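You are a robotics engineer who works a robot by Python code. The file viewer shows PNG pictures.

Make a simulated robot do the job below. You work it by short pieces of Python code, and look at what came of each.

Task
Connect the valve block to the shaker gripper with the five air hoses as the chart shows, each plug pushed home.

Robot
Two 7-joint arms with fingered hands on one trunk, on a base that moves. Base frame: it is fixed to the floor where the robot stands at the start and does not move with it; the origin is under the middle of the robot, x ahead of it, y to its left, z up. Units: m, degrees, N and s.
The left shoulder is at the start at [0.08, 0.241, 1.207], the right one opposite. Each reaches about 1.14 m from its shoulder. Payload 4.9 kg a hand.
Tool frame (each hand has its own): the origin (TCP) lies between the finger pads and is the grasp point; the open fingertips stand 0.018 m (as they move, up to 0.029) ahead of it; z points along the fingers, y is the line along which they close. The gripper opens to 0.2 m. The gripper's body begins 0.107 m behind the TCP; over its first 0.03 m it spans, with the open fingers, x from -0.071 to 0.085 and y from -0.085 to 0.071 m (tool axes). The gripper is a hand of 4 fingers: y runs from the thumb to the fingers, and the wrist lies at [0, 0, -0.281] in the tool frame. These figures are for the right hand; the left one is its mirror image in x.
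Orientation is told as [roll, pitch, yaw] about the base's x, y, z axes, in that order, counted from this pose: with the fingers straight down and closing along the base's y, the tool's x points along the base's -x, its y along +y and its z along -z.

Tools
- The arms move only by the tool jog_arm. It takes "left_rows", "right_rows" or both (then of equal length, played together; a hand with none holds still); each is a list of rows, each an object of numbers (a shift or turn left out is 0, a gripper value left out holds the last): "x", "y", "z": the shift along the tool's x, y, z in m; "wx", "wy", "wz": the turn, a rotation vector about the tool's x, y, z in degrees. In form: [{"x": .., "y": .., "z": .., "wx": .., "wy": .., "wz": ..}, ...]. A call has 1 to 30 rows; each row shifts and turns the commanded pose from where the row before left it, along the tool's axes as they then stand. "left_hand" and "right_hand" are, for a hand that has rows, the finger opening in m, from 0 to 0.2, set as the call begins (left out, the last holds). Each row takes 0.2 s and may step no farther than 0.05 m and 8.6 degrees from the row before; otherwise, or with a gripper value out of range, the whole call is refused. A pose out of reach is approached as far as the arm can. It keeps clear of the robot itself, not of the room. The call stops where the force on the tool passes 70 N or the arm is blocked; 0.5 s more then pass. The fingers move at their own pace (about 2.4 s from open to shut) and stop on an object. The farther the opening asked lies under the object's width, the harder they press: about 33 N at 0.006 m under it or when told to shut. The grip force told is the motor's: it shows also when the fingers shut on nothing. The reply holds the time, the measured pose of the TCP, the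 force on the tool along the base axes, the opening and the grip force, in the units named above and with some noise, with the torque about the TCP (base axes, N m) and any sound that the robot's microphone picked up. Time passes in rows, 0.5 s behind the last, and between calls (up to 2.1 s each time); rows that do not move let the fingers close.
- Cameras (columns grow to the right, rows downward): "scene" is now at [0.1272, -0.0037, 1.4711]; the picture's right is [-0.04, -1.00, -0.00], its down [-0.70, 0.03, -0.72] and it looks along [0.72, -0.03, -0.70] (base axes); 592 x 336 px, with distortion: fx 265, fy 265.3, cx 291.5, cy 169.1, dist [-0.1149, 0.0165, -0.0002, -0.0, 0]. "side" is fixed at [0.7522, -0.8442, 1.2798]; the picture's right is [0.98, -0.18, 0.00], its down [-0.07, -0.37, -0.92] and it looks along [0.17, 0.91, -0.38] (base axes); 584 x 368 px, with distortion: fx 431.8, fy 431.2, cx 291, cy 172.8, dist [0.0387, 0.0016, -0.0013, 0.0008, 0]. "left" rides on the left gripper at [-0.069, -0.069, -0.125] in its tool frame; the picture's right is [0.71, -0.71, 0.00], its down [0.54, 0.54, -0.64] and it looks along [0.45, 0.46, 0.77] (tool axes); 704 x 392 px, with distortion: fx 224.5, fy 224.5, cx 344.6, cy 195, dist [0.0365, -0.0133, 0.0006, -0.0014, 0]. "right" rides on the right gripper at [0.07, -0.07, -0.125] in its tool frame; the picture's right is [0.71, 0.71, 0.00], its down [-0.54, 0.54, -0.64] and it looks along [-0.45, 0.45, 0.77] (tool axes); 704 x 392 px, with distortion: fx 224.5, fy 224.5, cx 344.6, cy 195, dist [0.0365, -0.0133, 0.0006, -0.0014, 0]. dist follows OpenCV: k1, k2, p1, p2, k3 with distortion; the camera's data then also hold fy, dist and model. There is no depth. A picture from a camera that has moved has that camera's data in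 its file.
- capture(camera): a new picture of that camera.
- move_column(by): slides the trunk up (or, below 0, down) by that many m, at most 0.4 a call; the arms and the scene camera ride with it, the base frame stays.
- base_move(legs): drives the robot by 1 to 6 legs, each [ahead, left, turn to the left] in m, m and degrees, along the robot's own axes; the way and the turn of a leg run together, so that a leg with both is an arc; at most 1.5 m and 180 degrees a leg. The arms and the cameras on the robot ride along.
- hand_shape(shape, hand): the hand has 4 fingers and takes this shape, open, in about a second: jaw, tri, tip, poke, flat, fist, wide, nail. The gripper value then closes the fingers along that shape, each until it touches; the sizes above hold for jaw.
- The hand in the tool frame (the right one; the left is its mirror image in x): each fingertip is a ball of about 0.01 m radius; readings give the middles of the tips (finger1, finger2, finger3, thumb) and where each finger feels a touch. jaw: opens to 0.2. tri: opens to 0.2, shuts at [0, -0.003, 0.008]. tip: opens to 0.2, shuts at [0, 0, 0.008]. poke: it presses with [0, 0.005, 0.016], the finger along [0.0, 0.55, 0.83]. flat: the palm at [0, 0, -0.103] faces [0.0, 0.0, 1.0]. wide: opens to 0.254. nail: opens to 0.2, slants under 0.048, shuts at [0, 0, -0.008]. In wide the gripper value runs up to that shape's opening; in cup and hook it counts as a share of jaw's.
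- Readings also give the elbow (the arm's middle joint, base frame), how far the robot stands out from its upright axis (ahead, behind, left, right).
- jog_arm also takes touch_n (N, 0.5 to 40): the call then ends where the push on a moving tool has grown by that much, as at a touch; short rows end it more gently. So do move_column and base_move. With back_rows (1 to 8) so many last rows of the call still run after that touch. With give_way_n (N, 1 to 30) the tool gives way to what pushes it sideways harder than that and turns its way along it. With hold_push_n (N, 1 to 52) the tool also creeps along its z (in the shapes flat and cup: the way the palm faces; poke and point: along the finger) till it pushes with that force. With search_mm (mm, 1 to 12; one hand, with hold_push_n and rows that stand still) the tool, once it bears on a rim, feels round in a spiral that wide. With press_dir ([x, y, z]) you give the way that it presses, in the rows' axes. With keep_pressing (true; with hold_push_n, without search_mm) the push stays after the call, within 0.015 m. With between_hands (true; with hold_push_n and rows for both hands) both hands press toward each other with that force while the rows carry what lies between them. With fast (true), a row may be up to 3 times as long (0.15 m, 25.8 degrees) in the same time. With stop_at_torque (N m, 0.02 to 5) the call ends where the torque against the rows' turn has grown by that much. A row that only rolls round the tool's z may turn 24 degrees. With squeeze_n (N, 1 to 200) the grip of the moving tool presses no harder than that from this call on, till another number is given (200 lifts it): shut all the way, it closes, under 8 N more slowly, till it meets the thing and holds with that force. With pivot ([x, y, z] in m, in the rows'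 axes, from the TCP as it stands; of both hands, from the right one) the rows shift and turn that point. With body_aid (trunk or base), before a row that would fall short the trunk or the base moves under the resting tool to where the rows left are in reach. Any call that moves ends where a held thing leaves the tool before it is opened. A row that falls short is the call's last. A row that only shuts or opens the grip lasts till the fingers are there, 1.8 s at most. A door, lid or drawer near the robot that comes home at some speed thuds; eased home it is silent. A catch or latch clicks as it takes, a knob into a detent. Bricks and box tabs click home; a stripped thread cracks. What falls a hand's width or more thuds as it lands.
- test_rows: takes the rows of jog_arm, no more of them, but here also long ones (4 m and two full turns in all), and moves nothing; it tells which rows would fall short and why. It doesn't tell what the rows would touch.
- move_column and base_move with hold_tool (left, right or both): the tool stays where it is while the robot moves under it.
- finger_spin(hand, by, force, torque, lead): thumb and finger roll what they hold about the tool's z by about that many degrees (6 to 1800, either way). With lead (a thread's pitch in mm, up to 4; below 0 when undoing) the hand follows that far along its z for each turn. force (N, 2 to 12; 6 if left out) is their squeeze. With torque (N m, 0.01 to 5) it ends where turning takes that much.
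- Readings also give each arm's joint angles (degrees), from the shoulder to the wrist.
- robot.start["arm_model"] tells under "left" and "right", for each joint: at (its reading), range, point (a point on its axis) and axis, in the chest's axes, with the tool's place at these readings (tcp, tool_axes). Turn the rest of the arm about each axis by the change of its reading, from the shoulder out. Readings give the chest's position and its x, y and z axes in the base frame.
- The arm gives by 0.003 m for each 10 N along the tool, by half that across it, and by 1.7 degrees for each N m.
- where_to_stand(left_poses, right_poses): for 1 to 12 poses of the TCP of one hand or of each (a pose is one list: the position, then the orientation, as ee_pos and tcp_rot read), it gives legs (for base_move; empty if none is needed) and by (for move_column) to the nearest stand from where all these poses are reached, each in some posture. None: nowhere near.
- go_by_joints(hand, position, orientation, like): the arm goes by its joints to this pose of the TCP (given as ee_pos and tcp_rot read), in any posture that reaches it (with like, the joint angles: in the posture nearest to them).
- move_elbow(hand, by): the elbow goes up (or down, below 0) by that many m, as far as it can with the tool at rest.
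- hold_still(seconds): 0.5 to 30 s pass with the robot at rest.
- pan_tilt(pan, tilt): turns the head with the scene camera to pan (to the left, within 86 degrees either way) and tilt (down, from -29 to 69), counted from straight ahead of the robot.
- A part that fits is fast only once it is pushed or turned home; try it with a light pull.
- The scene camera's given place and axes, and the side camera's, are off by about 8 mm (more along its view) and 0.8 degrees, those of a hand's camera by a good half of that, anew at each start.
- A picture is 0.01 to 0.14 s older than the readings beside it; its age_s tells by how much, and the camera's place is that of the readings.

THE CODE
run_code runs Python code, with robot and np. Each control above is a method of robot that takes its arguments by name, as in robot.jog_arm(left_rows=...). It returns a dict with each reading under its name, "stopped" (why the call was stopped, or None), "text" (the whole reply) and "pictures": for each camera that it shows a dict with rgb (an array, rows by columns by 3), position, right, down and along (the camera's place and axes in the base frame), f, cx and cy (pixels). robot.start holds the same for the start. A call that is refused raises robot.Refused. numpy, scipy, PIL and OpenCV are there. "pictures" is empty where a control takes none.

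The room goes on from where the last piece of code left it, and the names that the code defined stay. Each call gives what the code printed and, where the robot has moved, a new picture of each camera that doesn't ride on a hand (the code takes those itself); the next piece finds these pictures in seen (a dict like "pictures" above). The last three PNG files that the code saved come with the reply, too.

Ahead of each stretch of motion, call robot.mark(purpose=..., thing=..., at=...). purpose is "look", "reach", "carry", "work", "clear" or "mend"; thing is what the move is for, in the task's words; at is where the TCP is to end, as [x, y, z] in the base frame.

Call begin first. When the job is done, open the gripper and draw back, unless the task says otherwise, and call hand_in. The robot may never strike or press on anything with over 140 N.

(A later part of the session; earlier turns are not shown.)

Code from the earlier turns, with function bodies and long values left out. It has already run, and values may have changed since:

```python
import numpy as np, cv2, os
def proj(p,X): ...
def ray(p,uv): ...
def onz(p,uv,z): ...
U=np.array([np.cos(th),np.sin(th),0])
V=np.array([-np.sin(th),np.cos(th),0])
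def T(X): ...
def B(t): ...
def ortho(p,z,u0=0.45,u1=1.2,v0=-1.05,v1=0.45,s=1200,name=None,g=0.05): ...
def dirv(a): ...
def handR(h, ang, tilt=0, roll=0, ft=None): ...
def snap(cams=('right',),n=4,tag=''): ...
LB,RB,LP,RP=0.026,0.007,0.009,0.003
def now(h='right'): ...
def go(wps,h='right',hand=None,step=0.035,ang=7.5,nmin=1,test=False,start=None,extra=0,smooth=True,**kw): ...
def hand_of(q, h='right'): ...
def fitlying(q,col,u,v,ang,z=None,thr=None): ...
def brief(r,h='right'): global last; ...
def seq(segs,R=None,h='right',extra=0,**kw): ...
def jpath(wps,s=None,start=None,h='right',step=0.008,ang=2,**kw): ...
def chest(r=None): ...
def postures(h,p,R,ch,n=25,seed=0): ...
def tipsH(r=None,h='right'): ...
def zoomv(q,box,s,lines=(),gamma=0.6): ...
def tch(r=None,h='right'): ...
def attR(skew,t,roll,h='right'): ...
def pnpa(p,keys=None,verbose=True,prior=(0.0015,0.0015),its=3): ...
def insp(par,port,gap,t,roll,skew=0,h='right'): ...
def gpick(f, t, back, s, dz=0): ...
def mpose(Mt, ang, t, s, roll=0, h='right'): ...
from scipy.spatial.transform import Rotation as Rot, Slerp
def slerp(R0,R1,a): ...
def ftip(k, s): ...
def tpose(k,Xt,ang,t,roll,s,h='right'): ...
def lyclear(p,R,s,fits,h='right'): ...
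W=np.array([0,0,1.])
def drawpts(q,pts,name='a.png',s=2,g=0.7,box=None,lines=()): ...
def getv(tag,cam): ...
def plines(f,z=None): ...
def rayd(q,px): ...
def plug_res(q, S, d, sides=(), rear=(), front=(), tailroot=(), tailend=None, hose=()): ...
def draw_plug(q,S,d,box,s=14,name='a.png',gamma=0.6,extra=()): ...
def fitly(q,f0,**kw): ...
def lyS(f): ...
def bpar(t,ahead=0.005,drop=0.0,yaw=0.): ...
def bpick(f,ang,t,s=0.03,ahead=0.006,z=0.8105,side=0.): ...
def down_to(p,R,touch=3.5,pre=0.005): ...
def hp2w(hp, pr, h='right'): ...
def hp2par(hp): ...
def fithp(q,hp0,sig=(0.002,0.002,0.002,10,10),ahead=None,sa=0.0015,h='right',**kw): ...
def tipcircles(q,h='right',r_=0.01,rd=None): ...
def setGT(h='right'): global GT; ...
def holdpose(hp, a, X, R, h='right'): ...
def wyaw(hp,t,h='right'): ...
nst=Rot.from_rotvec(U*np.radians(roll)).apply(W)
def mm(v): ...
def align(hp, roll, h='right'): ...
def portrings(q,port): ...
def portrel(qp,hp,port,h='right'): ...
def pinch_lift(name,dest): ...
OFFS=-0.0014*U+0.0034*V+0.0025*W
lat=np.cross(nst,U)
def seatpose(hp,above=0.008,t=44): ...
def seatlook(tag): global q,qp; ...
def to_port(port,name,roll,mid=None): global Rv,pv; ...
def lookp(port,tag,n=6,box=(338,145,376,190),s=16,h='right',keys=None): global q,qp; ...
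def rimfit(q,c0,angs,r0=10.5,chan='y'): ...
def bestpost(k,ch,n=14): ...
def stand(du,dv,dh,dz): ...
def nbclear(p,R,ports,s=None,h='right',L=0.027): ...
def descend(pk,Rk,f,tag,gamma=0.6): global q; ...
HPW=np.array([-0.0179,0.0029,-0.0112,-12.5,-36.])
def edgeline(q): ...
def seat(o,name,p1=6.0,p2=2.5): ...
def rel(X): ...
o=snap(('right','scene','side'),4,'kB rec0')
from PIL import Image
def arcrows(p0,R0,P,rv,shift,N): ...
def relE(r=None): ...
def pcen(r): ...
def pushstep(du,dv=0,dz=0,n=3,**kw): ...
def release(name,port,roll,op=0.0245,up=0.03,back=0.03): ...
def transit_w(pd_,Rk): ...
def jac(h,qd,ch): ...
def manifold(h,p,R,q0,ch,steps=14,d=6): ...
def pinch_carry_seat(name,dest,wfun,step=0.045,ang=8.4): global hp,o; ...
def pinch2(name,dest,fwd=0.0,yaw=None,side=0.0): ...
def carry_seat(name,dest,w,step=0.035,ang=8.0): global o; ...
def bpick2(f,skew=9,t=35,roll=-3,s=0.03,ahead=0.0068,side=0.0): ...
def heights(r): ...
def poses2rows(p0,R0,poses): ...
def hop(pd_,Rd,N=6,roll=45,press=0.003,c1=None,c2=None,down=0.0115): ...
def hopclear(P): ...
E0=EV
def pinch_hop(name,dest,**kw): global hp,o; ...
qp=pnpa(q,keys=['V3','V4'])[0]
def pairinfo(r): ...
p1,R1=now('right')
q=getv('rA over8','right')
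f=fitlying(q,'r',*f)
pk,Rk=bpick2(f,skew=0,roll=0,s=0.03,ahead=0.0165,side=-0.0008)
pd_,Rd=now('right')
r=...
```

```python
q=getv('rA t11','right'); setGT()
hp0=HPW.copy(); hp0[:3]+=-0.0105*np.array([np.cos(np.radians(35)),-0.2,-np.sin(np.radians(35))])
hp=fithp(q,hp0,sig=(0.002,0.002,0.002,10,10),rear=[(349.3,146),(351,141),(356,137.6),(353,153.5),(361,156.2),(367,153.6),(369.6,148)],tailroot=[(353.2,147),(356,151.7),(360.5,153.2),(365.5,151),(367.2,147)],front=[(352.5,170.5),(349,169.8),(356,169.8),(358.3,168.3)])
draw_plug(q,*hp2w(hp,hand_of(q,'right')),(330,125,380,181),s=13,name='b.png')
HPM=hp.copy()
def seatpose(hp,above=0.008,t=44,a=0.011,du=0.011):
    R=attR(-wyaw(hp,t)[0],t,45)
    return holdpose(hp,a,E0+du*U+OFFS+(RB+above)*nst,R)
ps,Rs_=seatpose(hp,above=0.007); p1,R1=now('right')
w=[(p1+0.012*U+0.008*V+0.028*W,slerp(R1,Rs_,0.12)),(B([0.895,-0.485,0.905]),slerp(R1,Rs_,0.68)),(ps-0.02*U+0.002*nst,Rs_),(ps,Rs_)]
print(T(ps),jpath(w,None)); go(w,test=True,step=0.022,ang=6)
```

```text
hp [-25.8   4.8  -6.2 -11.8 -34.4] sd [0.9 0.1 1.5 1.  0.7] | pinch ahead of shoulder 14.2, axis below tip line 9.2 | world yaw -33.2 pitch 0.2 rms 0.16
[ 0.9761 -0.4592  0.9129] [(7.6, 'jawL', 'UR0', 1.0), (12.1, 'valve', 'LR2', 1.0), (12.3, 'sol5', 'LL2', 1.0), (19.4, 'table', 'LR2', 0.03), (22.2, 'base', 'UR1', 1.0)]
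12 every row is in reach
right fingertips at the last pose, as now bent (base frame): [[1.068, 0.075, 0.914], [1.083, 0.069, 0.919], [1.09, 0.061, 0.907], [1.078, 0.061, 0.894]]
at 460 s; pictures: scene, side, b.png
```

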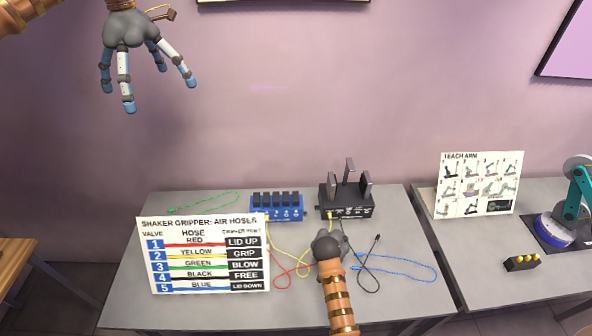

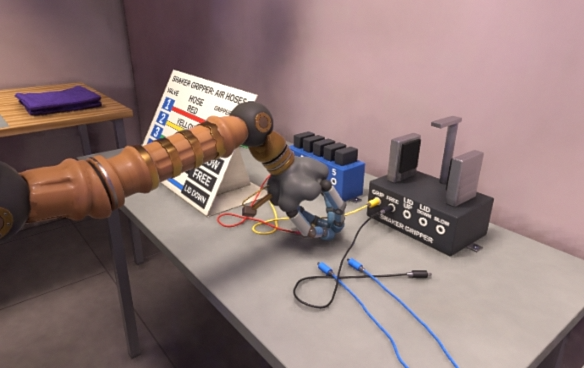

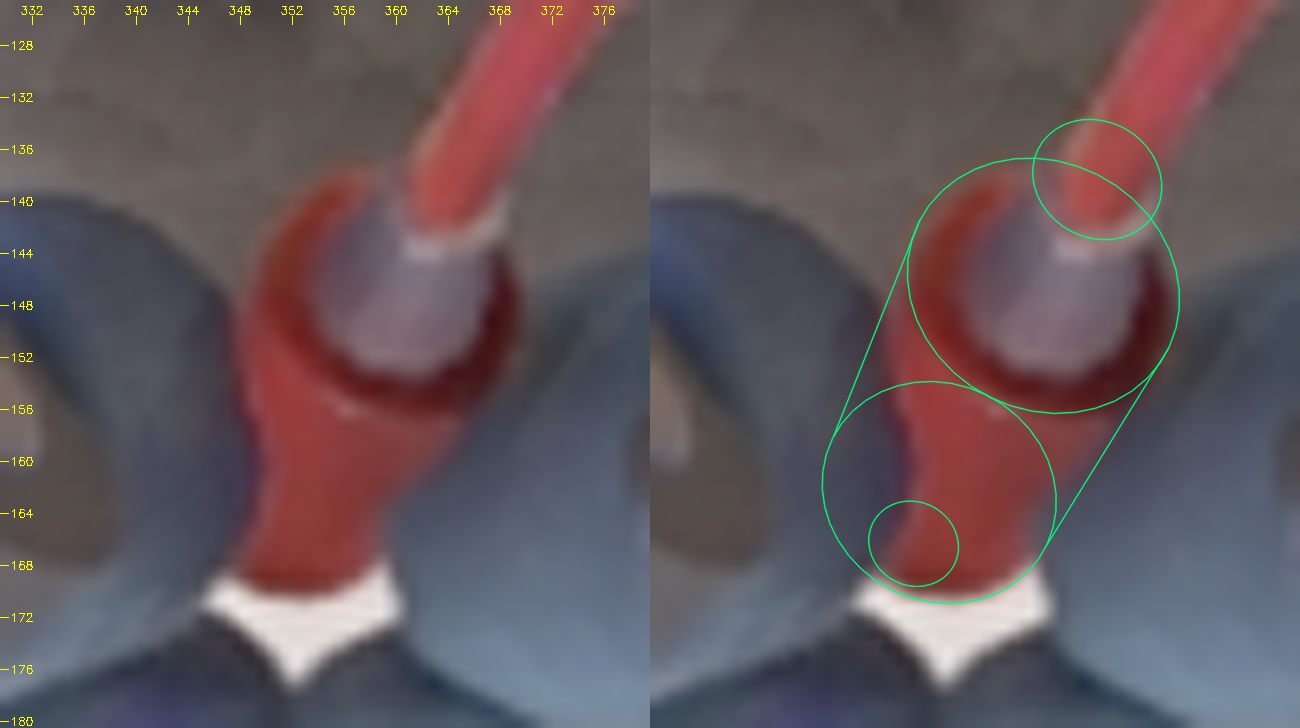

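```python
def seatlook2(tag,a=0.011):
    global q,qp
    snap(['right'],2,tag); q=getv(tag,'right'); qp=pnpa(q)[0]
    S,d=hp2w(hp,hand_of(qp,'right')); P=S+a*d
    o=((P-E0)@U,(P-E0)@nst-RB,(P-E0)@lat); print('pinch u %.4f above %.4f lateral %.4f'%o)
    draw_plug(qp,S,d,(325,115,385,190),s=10,extra=edgeline(qp)); return o
def seat2(o,name,du=0.008,p1=4.5,p2=4.0,back=3.0):
    robot.mark(purpose='work',thing=name+' hose plug, pressed deeper between the fingertips on the block edge',at=(now('right')[0]-(o[1]+0.008)*nst).tolist())
    r=seq([(mm((du-o[0])*U-(o[2]-0.0002)*lat-(o[1]-0.0025)*nst),2),(mm(-(0.0033+p1/1000)*nst-0.0005*U),3)],touch_n=14)
    print(np.round(tipsH(),1).tolist(),tch(),'Fn %.1f'%np.dot(r['right_force'],nst))
    if r['stopped'] or np.dot(r['right_force'],nst)<1.5: print('CHECK'); return False
    r=seq([(mm(-p2/1000*nst-back/1000*U),4)],squeeze_n=3,touch_n=16)
    print(np.round(tipsH(),1).tolist(),tch(),'F',np.round(T(np.array(r['right_force'])),1),'Fn %.1f'%np.dot(r['right_force'],nst))
    return True
def carry_seat(name,dest,w,step=0.022,ang=6.0,**kw):
    global o
    robot.mark(purpose='carry',thing=name+' hose plug to '+dest+', by way of the block edge',at=w[-1][0].tolist())
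    r=go(w,step=step,ang=ang,**kw); pairinfo(r)
    if r['stopped'] or r['right_gripper_force']<2: print('LOST?'); return False
    o=seatlook2(name+' seat pre')
    if abs(o[2])>0.008 or not 0<o[1]<0.016 or abs(o[0]-0.008)>0.008: print('ODD'); return False
    ok=seat2(o,name)
    snap(['right'],2,name+' seated')
    Image.fromarray(zoomv(getv(name+' seated','right'),(325,125,385,190),12)).save('b.png')
    return ok
ps,Rs_=seatpose(hp,above=0.008,t=49,du=0.008)
w=[(p1+0.012*U+0.008*V+0.028*W,slerp(R1,Rs_,0.12)),(B([0.895,-0.485,0.905]),slerp(R1,Rs_,0.68)),(ps-0.02*U+0.002*nst,Rs_),(ps,Rs_)]
print(T(ps),jpath(w+[(ps-0.015*nst,Rs_)],None))
ok=carry_seat('red','the LID UP port',w,hand=0.006)
```

```text
[ 0.9713 -0.4603  0.9136] [(1.4, 'valve', 'LR2', 1.0), (4.3, 'sol5', 'LL2', 1.0), (14.6, 'base', 'UR1', 1.0), (15.9, 'jawL', 'UR0', 0.94), (19.4, 'table', 'LR2', 0.03)]
t 461.8 stop stopped in row 7 (right hand): the held thing left the tool; the commanded pose is now the measured one | T [ 0.8722 -0.5024  0.8937] rpy [45.8, -9.0, -38.8] F [-0.1 -0.3 -0.2] M [-0.01 -0.03  0.  ] open 0.0129 grip 14.1 q [65.4, -8.8, -63.7, 105.4, 7.1, -57.0, -33.0] elb [ 0.26 -0.54  1.05] {"right joints allow a turn about the tool's z of": [260.0, -140.0], 'stopped in row 7 (right hand)': 'the held thing left the tool; the commanded pose is now the measured one'}
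 settled [ 0.8708 -0.5019  0.8943] err [-100.5  -41.7  -19.3] [-21.56  13.72 -13.55]
[[-7.1, 7.3, -5.7], [7.5, 8.2, -4.9], [6.2, -6.6, -4.9], [-8.6, -8.8, -5.9]] [] pair 16.2
LOST?
at 462 s; pictures: scene, side
```

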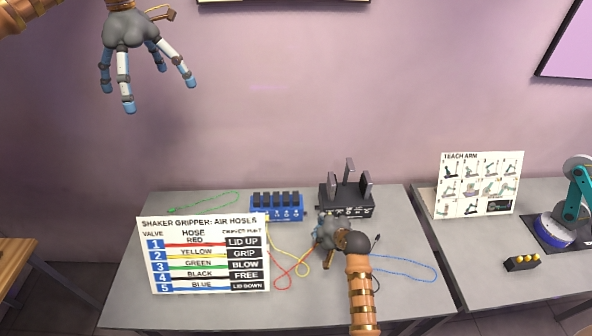

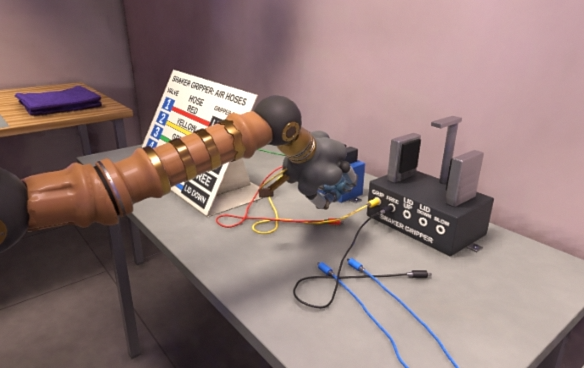

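```python
snap(('right','side','scene'),6,'rA fell5'); q=getv('rA fell5','right'); qs=getv('rA fell5','side'); qc=getv('rA fell5','scene')
Image.fromarray(zoomv(qs,(200,170,390,270),7,gamma=0.8)).save('a.png')
Image.fromarray(q['rgb'].astype(np.uint8)).resize((1408,784),Image.LANCZOS).save('b.png')
ortho(qs,0.802,0.50,0.98,-0.75,-0.20,2000,'c.png')
```

```text
at 462 s; pictures: a.png, b.png, c.png
```

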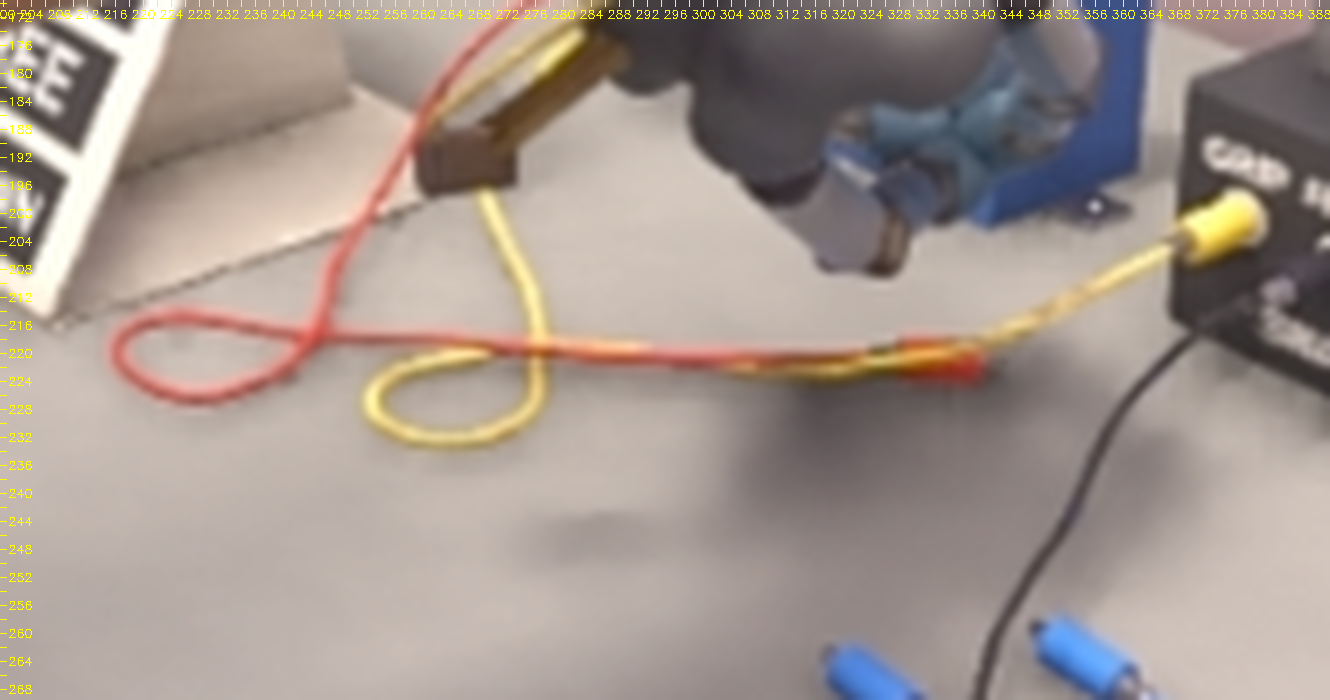

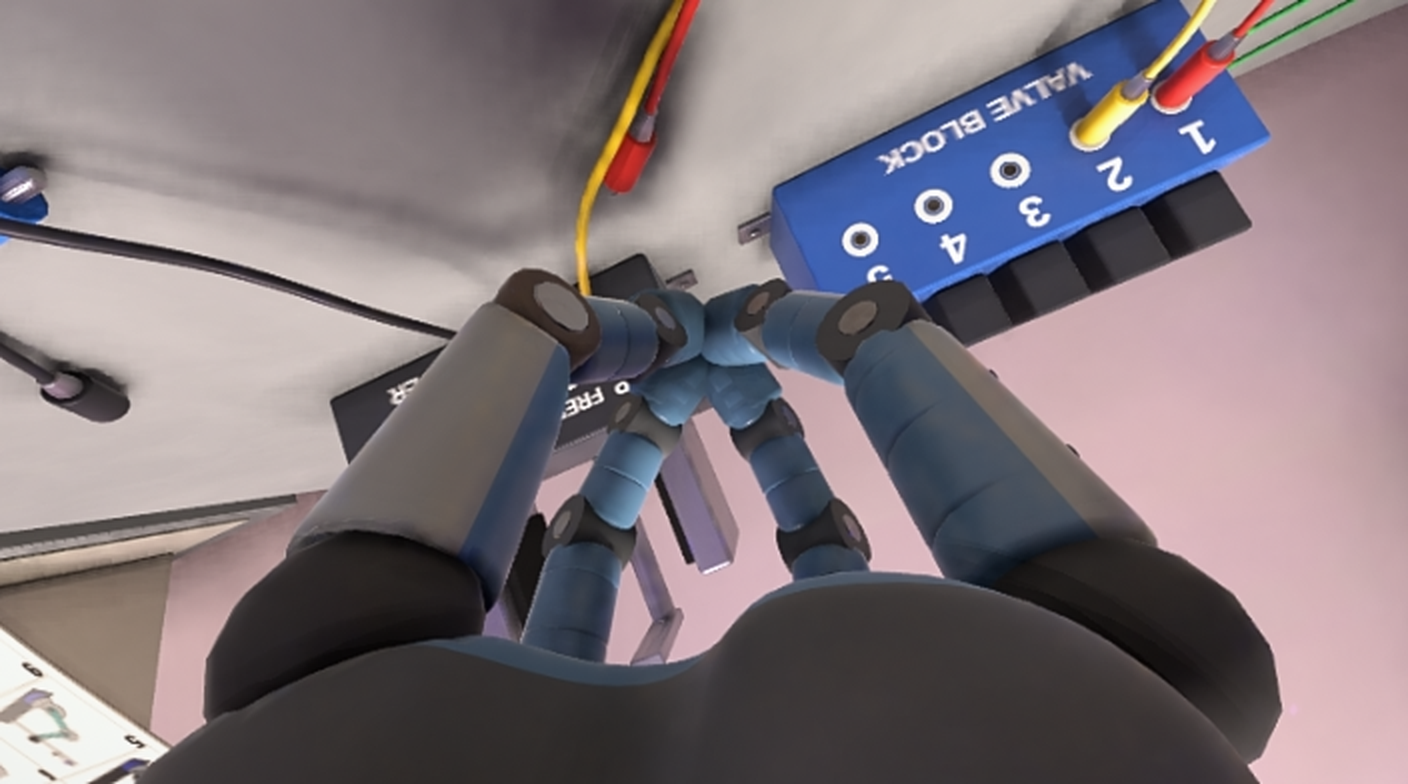

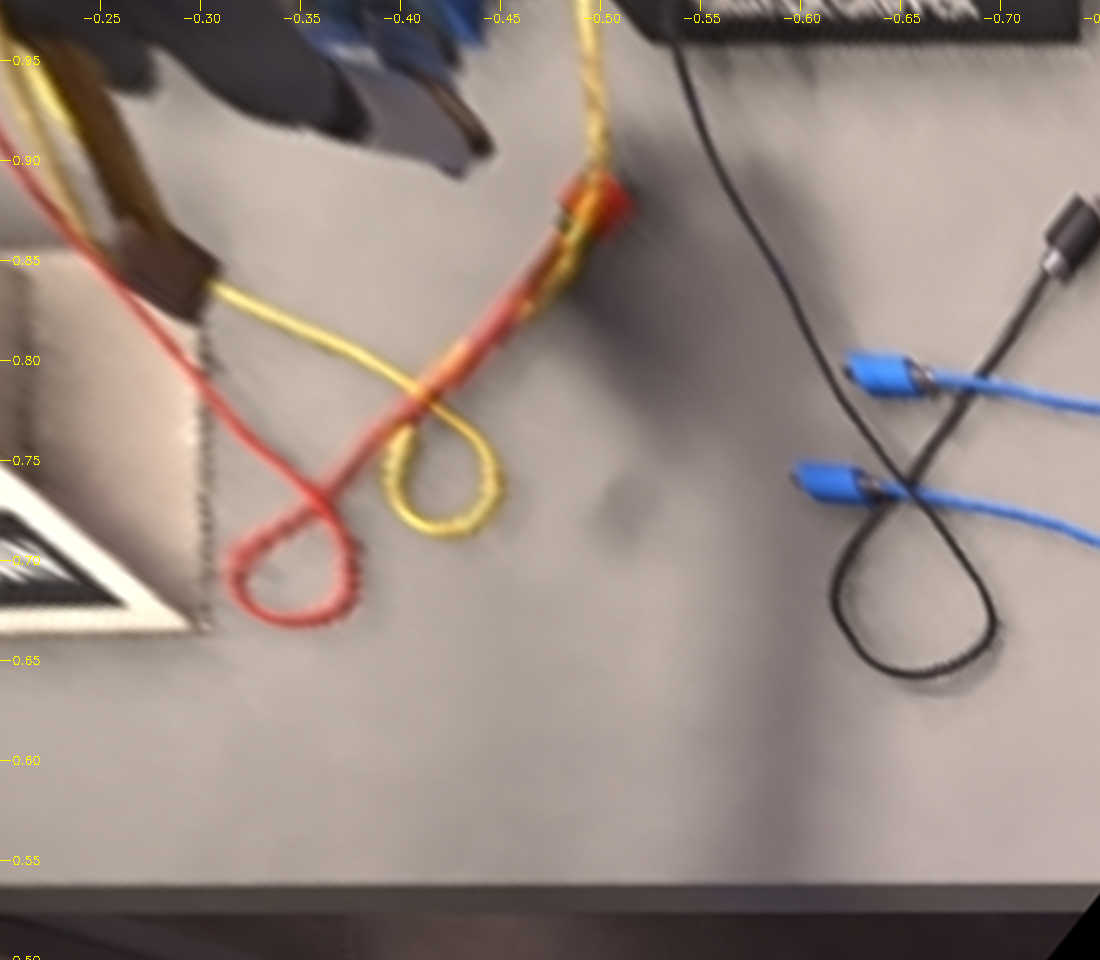

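```python
ch0=chest(); bxy=np.array([last['robot x, y, heading'][0],last['robot x, y, heading'][1],0])
def edgeR(yaw,t,roll,skew=10):
    return Rot.from_rotvec(dirv(yaw)*np.radians(roll)).as_matrix()@handR('right',yaw+skew,t)
for v_ in (-0.50,-0.56):
  for (yaw,roll) in ((-90,0),(-90,32),(-75,32),(90,0),(90,-35)):
    R=edgeR(yaw,46 if roll else 35,roll); p=B([0.532,v_,0.815])
    for du,dz in ((0,0),(0,-0.15),(-0.12,-0.1)):
        xs=postures('right',p,R,stand(du,0,0,dz),n=10)
        xs=[x for x in xs if x[1][0]>0 and x[1][2]<20]
        xs.sort(key=lambda x:-x[0])
        print(v_,yaw,roll,(du,dz),[(x[0],x[1],x[3].tolist()) for x in xs[:1]])
```

```text
-0.5 -90 0 (0, 0) [(28, [41, -32, -54, 107, 119, 87, -134], [0.1, -0.43, 1.1])]
-0.5 -90 0 (0, -0.15) [(20, [51, -43, -64, 125, 108, 91, -152], [0.09, -0.35, 1.0])]
-0.5 -90 0 (-0.12, -0.1) [(16, [79, -50, -70, 108, -79, -73, 25], [0.1, -0.26, 1.09])]
-0.5 -90 32 (0, 0) [(2, [68, -64, -33, 98, 39, 30, -66], [0.12, -0.23, 1.26])]
-0.5 -90 32 (0, -0.15) [(3, [49, -63, -47, 120, -106, -47, 77], [0.01, -0.29, 1.11])]
-0.5 -90 32 (-0.12, -0.1) [(9, [68, -57, -54, 105, -109, -41, 76], [0.02, -0.25, 1.13])]
-0.5 -75 32 (0, 0) [(6, [54, -60, -31, 104, -129, -23, 103], [0.05, -0.29, 1.24])]
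-0.5 -75 32 (0, -0.15) [(1, [42, -65, -40, 125, -98, -33, 67], [-0.03, -0.31, 1.12])]
-0.5 -75 32 (-0.12, -0.1) [(3, [82, 20, -144, 112, -47, -107, 86], [0.17, -0.71, 0.96])]
-0.5 90 0 (0, 0) [(8, [99, 44, -133, 112, 65, -66, -118], [0.23, -0.89, 1.15])]
-0.5 90 0 (0, -0.15) [(4, [103, 44, -123, 130, 67, -83, -107], [0.22, -0.89, 1.0])]
-0.5 90 0 (-0.12, -0.1) [(11, [95, 16, -99, 110, 53, -104, -125], [0.16, -0.72, 0.96])]
-0.5 90 -35 (0, 0) []
-0.5 90 -35 (0, -0.15) [(3, [98, 69, -144, 134, 57, -24, -120], [0.21, -1.0, 1.15])]
-0.5 90 -35 (-0.12, -0.1) [(9, [98, 51, -129, 117, 73, -41, -141], [0.11, -0.93, 1.09])]
-0.56 -90 0 (0, 0) [(31, [38, -32, -45, 112, -57, -84, 41], [0.09, -0.44, 1.1])]
-0.56 -90 0 (0, -0.15) [(9, [61, -53, -56, 130, 108, 75, -163], [0.11, -0.28, 1.06])]
-0.56 -90 0 (-0.12, -0.1) [(19, [80, -47, -67, 112, -73, -73, 19], [0.11, -0.28, 1.08])]
-0.56 -90 32 (0, 0) [(3, [70, -63, -30, 103, 40, 22, -67], [0.13, -0.23, 1.25])]
-0.56 -90 32 (0, -0.15) [(3, [51, -63, -41, 125, -99, -39, 71], [0.02, -0.28, 1.11])]
-0.56 -90 32 (-0.12, -0.1) [(10, [70, -56, -49, 110, -102, -34, 69], [0.03, -0.25, 1.12])]
-0.56 -75 32 (0, 0) [(6, [58, -60, -25, 108, 45, 12, -72], [0.07, -0.27, 1.23])]
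-0.56 -75 32 (0, -0.15) [(1, [44, -65, -34, 130, -84, -25, 55], [-0.02, -0.31, 1.12])]
-0.56 -75 32 (-0.12, -0.1) [(2, [84, 28, -145, 116, -42, -105, 89], [0.17, -0.77, 0.98])]
-0.56 90 0 (0, 0) [(4, [103, 47, -131, 110, 70, -68, -125], [0.21, -0.9, 1.17])]
-0.56 90 0 (0, -0.15) [(3, [104, 51, -121, 128, 74, -80, -113], [0.2, -0.93, 1.04])]
-0.56 90 0 (-0.12, -0.1) [(12, [95, 22, -97, 108, 59, -103, -128], [0.15, -0.76, 0.98])]
-0.56 90 -35 (0, 0) []
-0.56 90 -35 (0, -0.15) [(4, [100, 75, -143, 131, 80, -21, -142], [0.2, -1.02, 1.2])]
-0.56 90 -35 (-0.12, -0.1) [(7, [100, 54, -127, 114, 84, -42, -151], [0.1, -0.94, 1.11])]
at 462 s; pictures: none, as the robot has not moved
```

```python
qp=pnpa(q,keys=['V3','V4','V5'])[0]
f=fitlying(qp,'r',0.878,-0.498,-40); print(f, fitlying(q,'r',0.878,-0.498,-40))
Image.fromarray(zoomv(q,(275,0,375,150),7)).save('a.png')
def colmask(x,col):
    a=x['rgb'].astype(float); R_,G_,B_=a[...,0],a[...,1],a[...,2]
    if col=='y': return (np.minimum(R_,G_*1.15)-B_)/(R_+G_+B_+30)*3
    if col=='r': return (R_-np.maximum(G_,B_))/(R_+G_+B_+30)*3
    if col=='b': return (B_-np.maximum(R_,0.75*G_))/(R_+G_+B_+30)*3
    if col=='g': return (G_-np.maximum(R_,B_))/(R_+G_+B_+30)*3
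from scipy.ndimage import map_coordinates,gaussian_filter
my=colmask(qp,'y'); ms=gaussian_filter(colmask(qs,'y'),0.6)
for yy in range(2,146,12):
    row=my[yy,280:360]; wv=np.clip(row-0.5*row.max(),0,None); x_=280+(wv*np.arange(80)).sum()/wv.sum()
    d_=ray(qp,(x_,yy)); o_=np.array(qp['position'],float)
    zs=np.arange(0.798,0.86,0.0005); X=o_+((zs-o_[2])/d_[2])[:,None]*d_
    uv=np.array(proj(qs,X)).reshape(-1,2); sc=map_coordinates(ms,[uv[:,1],uv[:,0]],order=1); i=sc.argmax()
    print(yy,round(x_,1),np.round(T(X[i]),4),round(sc[i],2))
```

```text
arcs {'V3': 48, 'V4': 48, 'V5': 48} shift [ 0.3  2.6 -2.2] [ 0.01 -0.05  0.05] rms mm 0.09 radii 9.17 4.86
(np.float64(0.8801587934287434), np.float64(-0.5029167384027381), np.float64(-38.97268990799083)) (np.float64(0.8814380720632468), np.float64(-0.49931396129664296), np.float64(-39.54242670959348))
2 338.0 [ 0.8353 -0.4703  0.7995] 0.46
14 332.2 [ 0.8399 -0.4753  0.8   ] 0.56
26 326.3 [ 0.8448 -0.4807  0.8005] 0.65
38 321.0 [ 0.8476 -0.4865  0.8035] 0.68
50 316.6 [ 0.8523 -0.4919  0.8055] 0.74
62 310.9 [ 0.8582 -0.4985  0.8065] 0.78
74 305.1 [ 0.8601 -0.5055  0.811 ] 0.78
86 299.2 [ 0.8622 -0.5128  0.8155] 0.68
98 294.0 [ 0.8636 -0.5197  0.821 ] 0.56
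110 291.1 [ 0.8718 -0.5265  0.823 ] 0.48
122 290.1 [ 0.8783 -0.5321  0.8275] 0.51
134 290.9 [ 0.8854 -0.5367  0.833 ] 0.46
at 462 s; pictures: a.png
```

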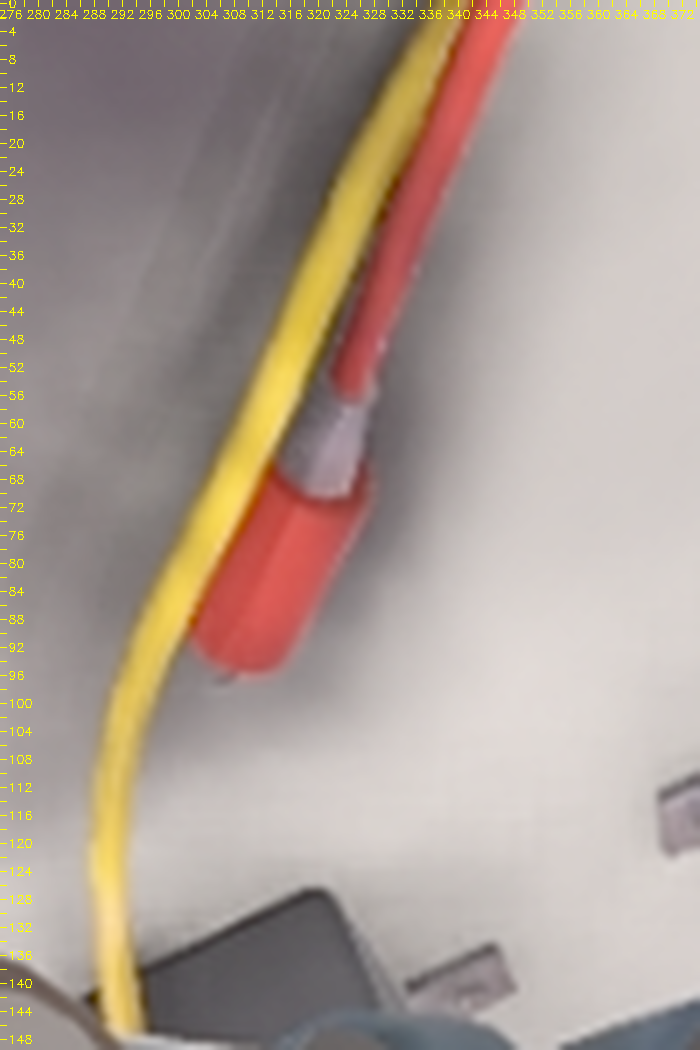

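```python
f=fitlying(q,'r',0.88,-0.5,-39)
pk,Rk=bpick2(f,skew=4,roll=0,s=0.016,ahead=0.010)
pk=pk+0.007*W
w=[(pk+0.018*W,Rk)]
print(jpath(w+[(pk,Rk),(pk+0.004*U+0.032*V,Rk)],0.016))
robot.mark(purpose='mend',thing='dropped red hose plug, slid clear of the yellow hose',at=pk.tolist())
r=go(w,hand=0.016,step=0.015,ang=7)
snap(['right'],3,'rA sad3'); q=getv('rA sad3','right')
Image.fromarray(zoomv(q,(310,95,395,180),9)).save('b.png')
draw_plug(q,*lyS(f),(320,100,385,170),s=9)
print(T(pk))
```

```text
[(5.0, 'table', 'LL2', 0.83), (29.5, 'valve', 'UL0', 1.0), (33.4, 'chart', 'wristball', 1.0), (33.4, 'plugG1', 'UR2', 0.71), (46.0, 'sol5', 'UL0', 1.0)]
t 464.5 stop None | T [ 0.8844 -0.5     0.8485] rpy [26.0, -24.1, -57.4] F [ 0.7 -0.2  0. ] M [0.01 0.   0.01] open 0.0157 grip 0.0 q [33.0, 22.6, -72.3, 88.0, -12.5, -85.6, 30.1] elb [ 0.42 -0.66  1.09] {"right joints allow a turn about the tool's z of": [150.0, -270.0]}
 settled [ 0.884  -0.5019  0.8484] err [ 1.4 -2.  -0.6] [-0.27  0.21  0.38]
[ 0.8825 -0.4999  0.8309]
at 465 s; pictures: scene, side, b.png, a.png
```

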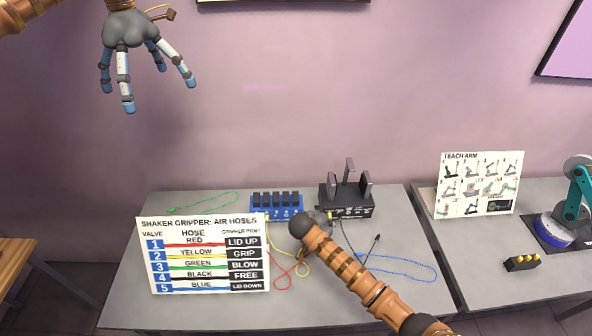

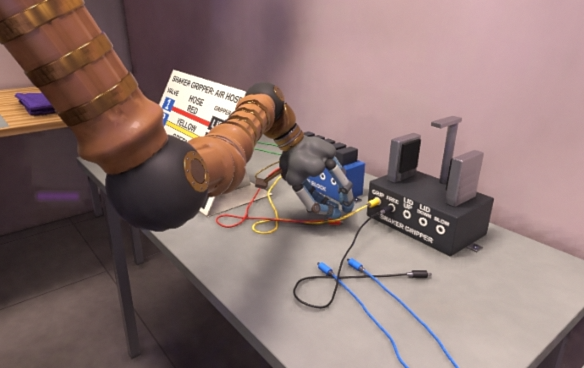

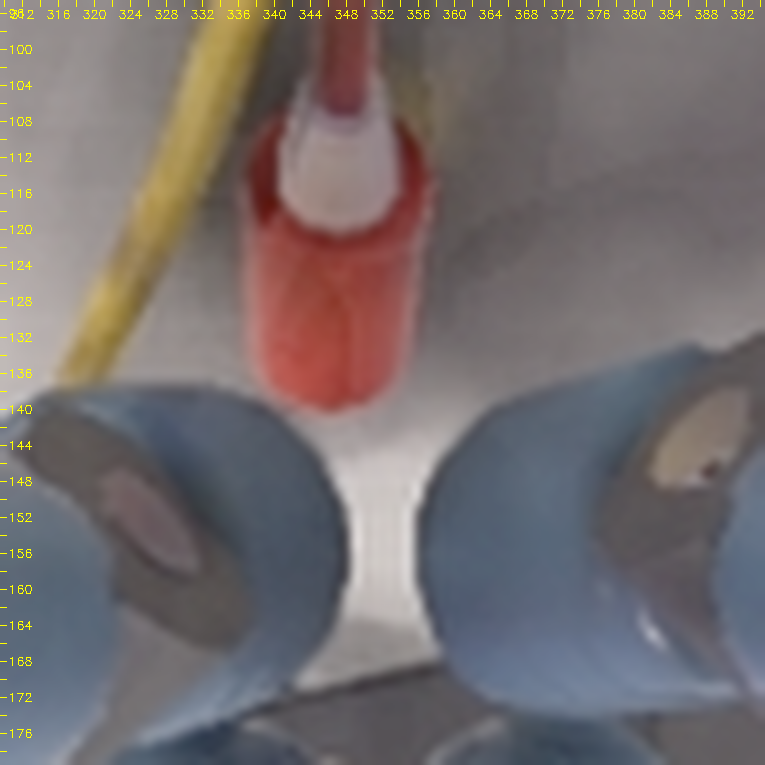

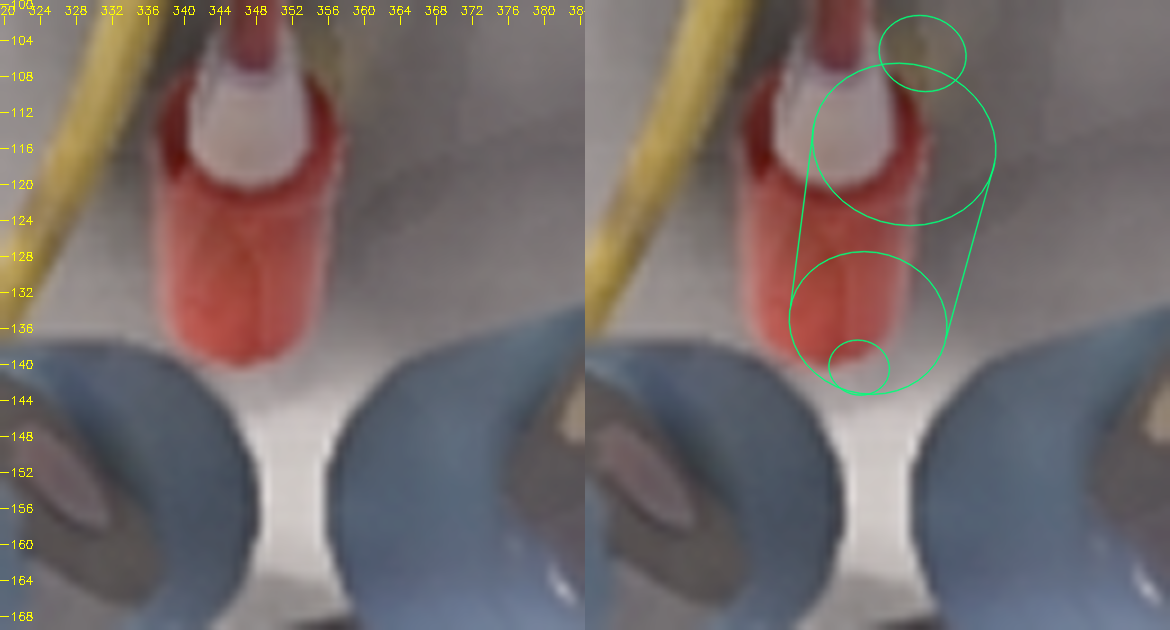

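```python
f=fitlying(q,'r',*f); print(f)
pk,Rk=bpick2(f,skew=1,roll=0,s=0.016,ahead=0.010); pk=pk+0.007*W
p1,R1=now('right'); dl=np.array(mm(pk-p1),float)
r=seq([((dl[0],dl[1],-7),2),((0,0,-14),5)],touch_n=2.5)
print(np.round(tipsH(),1).tolist(),tch())
p1,R1=now('right')
r=seq([((0.5,3,0),1),((3,27,0),5,(0,0,8)),((0,2,0),1)],hold_push_n=2.5,press_dir=(R1.T@(-W)).tolist())
print(np.round(tipsH(),1).tolist(),tch())
snap(('right',),3,'rA sad4'); q=getv('rA sad4','right')
Image.fromarray(zoomv(q,(270,60,450,220),6)).save('b.png')
```

```text
(np.float64(0.876411727750351), np.float64(-0.5015495725221836), np.float64(-36.66424735442241))
t 466.7 T [ 0.8782 -0.4998  0.8298] [26.0, -24.2, -57.2] F [0.5 0.2 3.1] M [-0.01  0.06  0.02] open 0.0151 grip 0.1 stop stopped in row 7 (right hand): the force on the tool changed by as much as was asked; the commanded pose now lies on the row's line, as far along as the tool got heard None
   touch [None, None, None, [7.5, -15.3, 11.8]] tips [[17.9, -0.5, 8.4], [0.1, 17.4, 9.3], [-17.5, -0.4, 7.8], [-0.5, -16.8, 8.4]]
[[-13.0, 12.3, -8.4], [12.2, 12.4, -9.3], [12.1, -12.7, -7.8], [-11.5, -12.2, -8.4]] [None, None, None, [-16.1, -5.5, -11.8]]
t 468.6 T [ 0.8795 -0.4681  0.8293] [26.4, -24.0, -49.5] F [-0.6 -0.2  2. ] M [-0.01 -0.    0.03] open 0.0151 grip 0.2 stop None heard None
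   touch [[15.1, -6.5, 12.0], None, None, [6.0, -15.5, 13.3]] tips [[17.9, -0.5, 8.4], [0.1, 17.4, 9.3], [-17.5, -0.4, 7.8], [0.2, -17.7, 9.4]]
[[-13.0, 12.3, -8.4], [12.2, 12.4, -9.3], [12.1, -12.7, -7.8], [-12.7, -12.4, -9.4]] [[-15.3, 6.1, -12.0], None, None, [-15.2, -6.7, -13.3]]
at 469 s; pictures: scene, side, b.png
```

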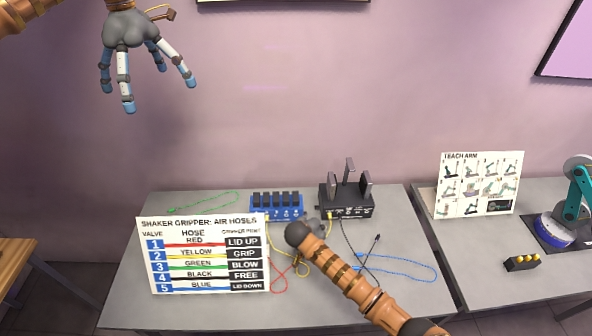

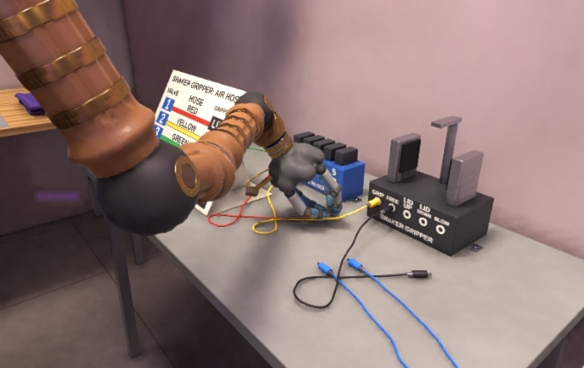

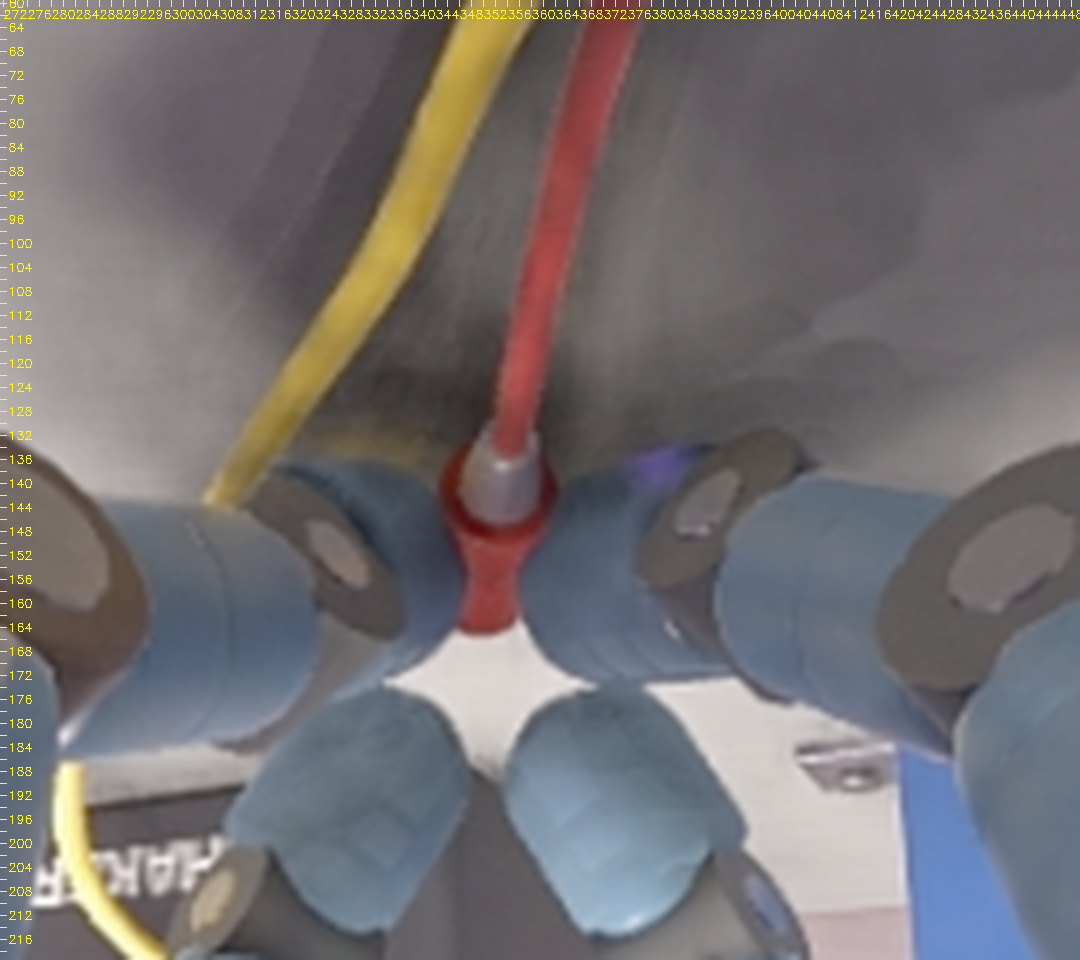

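```python
snap(('side',),5,'rA sad4'); qs=getv('rA sad4','side')
def trace3d(qh,qs,col,ys,x0,x1):
    my=colmask(qh,col); ms=gaussian_filter(colmask(qs,col),0.6); out=[]
    for yy in ys:
        row=my[yy,x0:x1]; wv=np.clip(row-0.5*row.max(),0,None); x_=x0+(wv*np.arange(x1-x0)).sum()/wv.sum()
        d_=ray(qh,(x_,yy)); o_=np.array(qh['position'],float)
        zs=np.arange(0.799,0.83,0.0005); X=o_+((zs-o_[2])/d_[2])[:,None]*d_
        uv=np.array(proj(qs,X)).reshape(-1,2); sc=map_coordinates(ms,[uv[:,1],uv[:,0]],order=1); i=sc.argmax()
        print(yy,round(x_,1),np.round(T(X[i]),4),round(sc[i],2),'| on table',np.round(T(onz(qh,(x_,yy),0.8003).ravel())[:2],4))
trace3d(q,qs,'y',range(40,144,12),295,362)
f=fitly(q,(0.879,-0.47,-31),rear=[(343.8,141),(346,136),(362.8,141),(361,136),(348,148),(353,149.3),(359,147.5)],front=[(348,164.7),(351,165.2),(354.5,164)])
p1,R1=now('right')
robot.mark(purpose='reach',thing='red hose plug',at=(p1+0.007*dirv(f[2])-0.004*W).tolist())
r=seq([((0,0,5),1),(mm(0.0065*dirv(f[2])),1,(0,0,-2)),((0,0,-16),5)],right_hand=0.023,squeeze_n=16,extra=1); pairinfo(r)
snap(['right'],2,'rA snug12')
Image.fromarray(zoomv(getv('rA snug12','right'),(326,120,382,181),12)).save('a.png')
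```

```text
40 359.5 [ 0.8059 -0.4303  0.8   ] 0.43 | on table [ 0.8056 -0.4302]
52 356.6 [ 0.8079 -0.4324  0.8025] 0.47 | on table [ 0.8098 -0.4332]
64 351.0 [ 0.8115 -0.4365  0.803 ] 0.48 | on table [ 0.8139 -0.4377]
76 345.6 [ 0.8151 -0.4408  0.804 ] 0.5 | on table [ 0.8187 -0.4426]
88 340.7 [ 0.8174 -0.4443  0.807 ] 0.49 | on table [ 0.8242 -0.448 ]
100 335.1 [ 0.8225 -0.4501  0.8075] 0.46 | on table [ 0.8305 -0.4547]
112 327.9 [ 0.8335 -0.4609  0.8035] 0.52 | on table [ 0.8373 -0.4633]
124 319.9 [ 0.8386 -0.4692  0.8055] 0.59 | on table [ 0.8453 -0.4738]
136 313.3 [ 0.8415 -0.4756  0.81  ] 0.52 | on table [ 0.8553 -0.4856]
fit [  0.8764  -0.467  -30.9511] res [-0.6  -1.39 -0.8  -0.75 -0.3  -0.65 -1.02 -0.1   0.15 -0.04]
t 470.7 T [ 0.8847 -0.4718  0.8255] [26.2, -24.0, -51.4] F [-1.9 -0.2 15.5] M [-0.02  0.13 -0.01] open 0.022 grip 0.1 stop None heard None
   touch [[17.0, -3.4, 14.0], None, None, [6.4, -18.0, 17.8]] tips [[19.9, 1.9, 7.7], [0.8, 20.7, 7.8], [-21.1, 0.0, 8.1], [-0.5, -18.5, 6.5]]
[[-12.7, 15.4, -7.7], [14.1, 15.2, -7.8], [14.9, -14.9, -8.1], [-12.7, -13.4, -6.5]] [[-14.4, 9.6, -14.0], None, None, [-17.3, -8.2, -17.8]] pair 28.9
at 471 s; pictures: scene, side, a.png
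```

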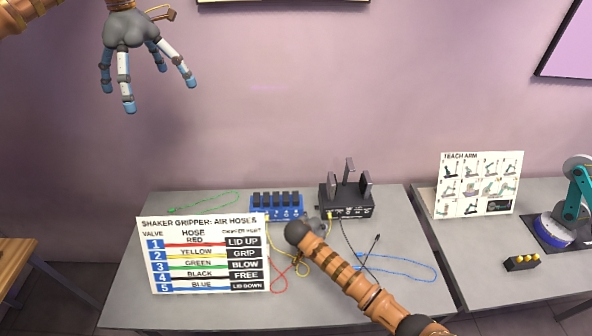

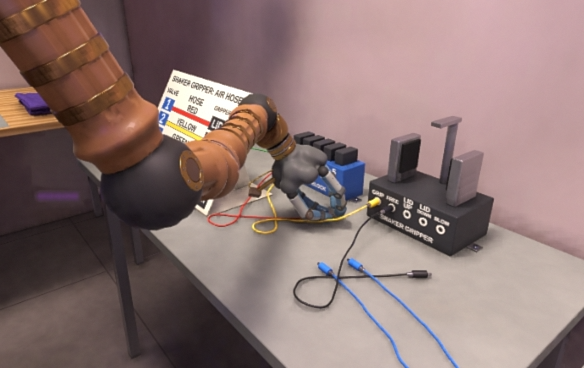

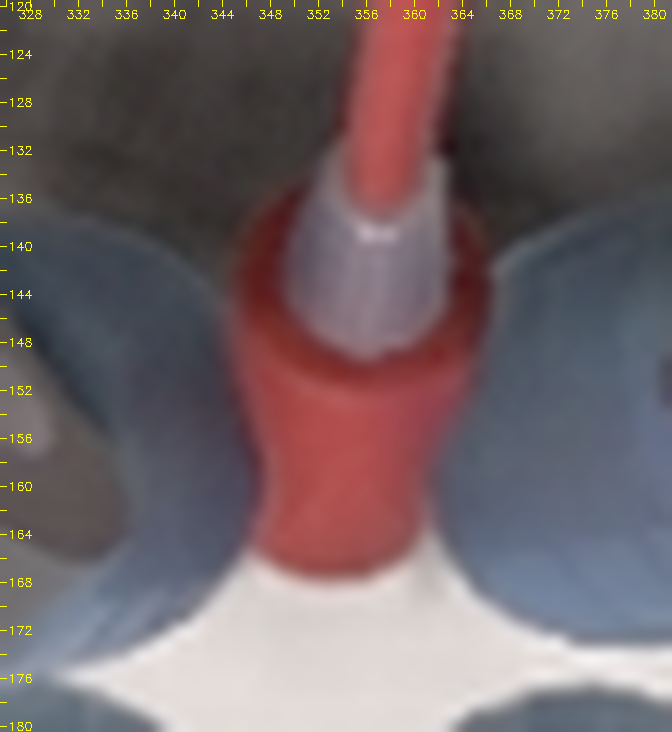

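```python
r=seq([((0,0,0),3)],right_hand=0.008,squeeze_n=18); pairinfo(r)
snap(['right'],1,'rA p12')
p1,R1=now('right')
robot.mark(purpose='carry',thing='red hose plug, onto the yellow hose as a low support',at=(p1-0.037*U+0.017*W).tolist())
r=seq([((0,0,5),2),((-2,0,13),3),((-8,0,3),1,(0,0,3)),((-24,1,0),3,(0,0,9)),((-3,0,0),1,(0,0,2))]); pairinfo(r)
snap(['right'],2,'rA l12'); q=getv('rA l12','right')
Image.fromarray(np.hstack([zoomv(getv('rA p12','right'),(326,110,390,185),10),zoomv(q,(300,100,400,185),10)[:750]])).save('a.png')
```

```text
t 471.8 T [ 0.8852 -0.4719  0.8219] [26.1, -24.0, -51.4] F [-2.3 -0.5 10.9] M [-0.06  0.04  0.01] open 0.0185 grip 17.7 stop None heard None
   touch [[12.5, 1.6, 6.9], None, None, [3.1, -9.5, 8.9]] tips [[16.9, 6.7, 6.1], [0.7, 7.8, 2.8], [-8.8, -1.9, 4.0], [-0.4, -13.5, 4.6]]
[[-7.2, 16.7, -6.1], [5.0, 6.0, -2.8], [4.9, -7.6, -4.0], [-9.3, -9.8, -4.6]] [[-7.7, 10.0, -6.9], None, None, [-8.9, -4.5, -8.9]] pair 26.6
t 473.6 T [ 0.881  -0.471   0.8375] [26.1, -24.1, -50.2] F [-0.1 -0.3  0.5] M [ 0.01 -0.    0.02] open 0.01 grip 17.4 stop stopped in row 7 (right hand): the held thing left the tool; the commanded pose is now the measured one heard None
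   touch [] tips [[10.1, -0.9, 4.5], [0.2, 10.3, 6.1], [-10.3, 0.0, 5.5], [-0.5, -10.7, 5.5]]
[[-7.8, 6.5, -4.5], [7.1, 7.4, -6.1], [7.3, -7.3, -5.5], [-7.2, -7.9, -5.5]] [] pair 14.5
at 474 s; pictures: scene, side, a.png
```

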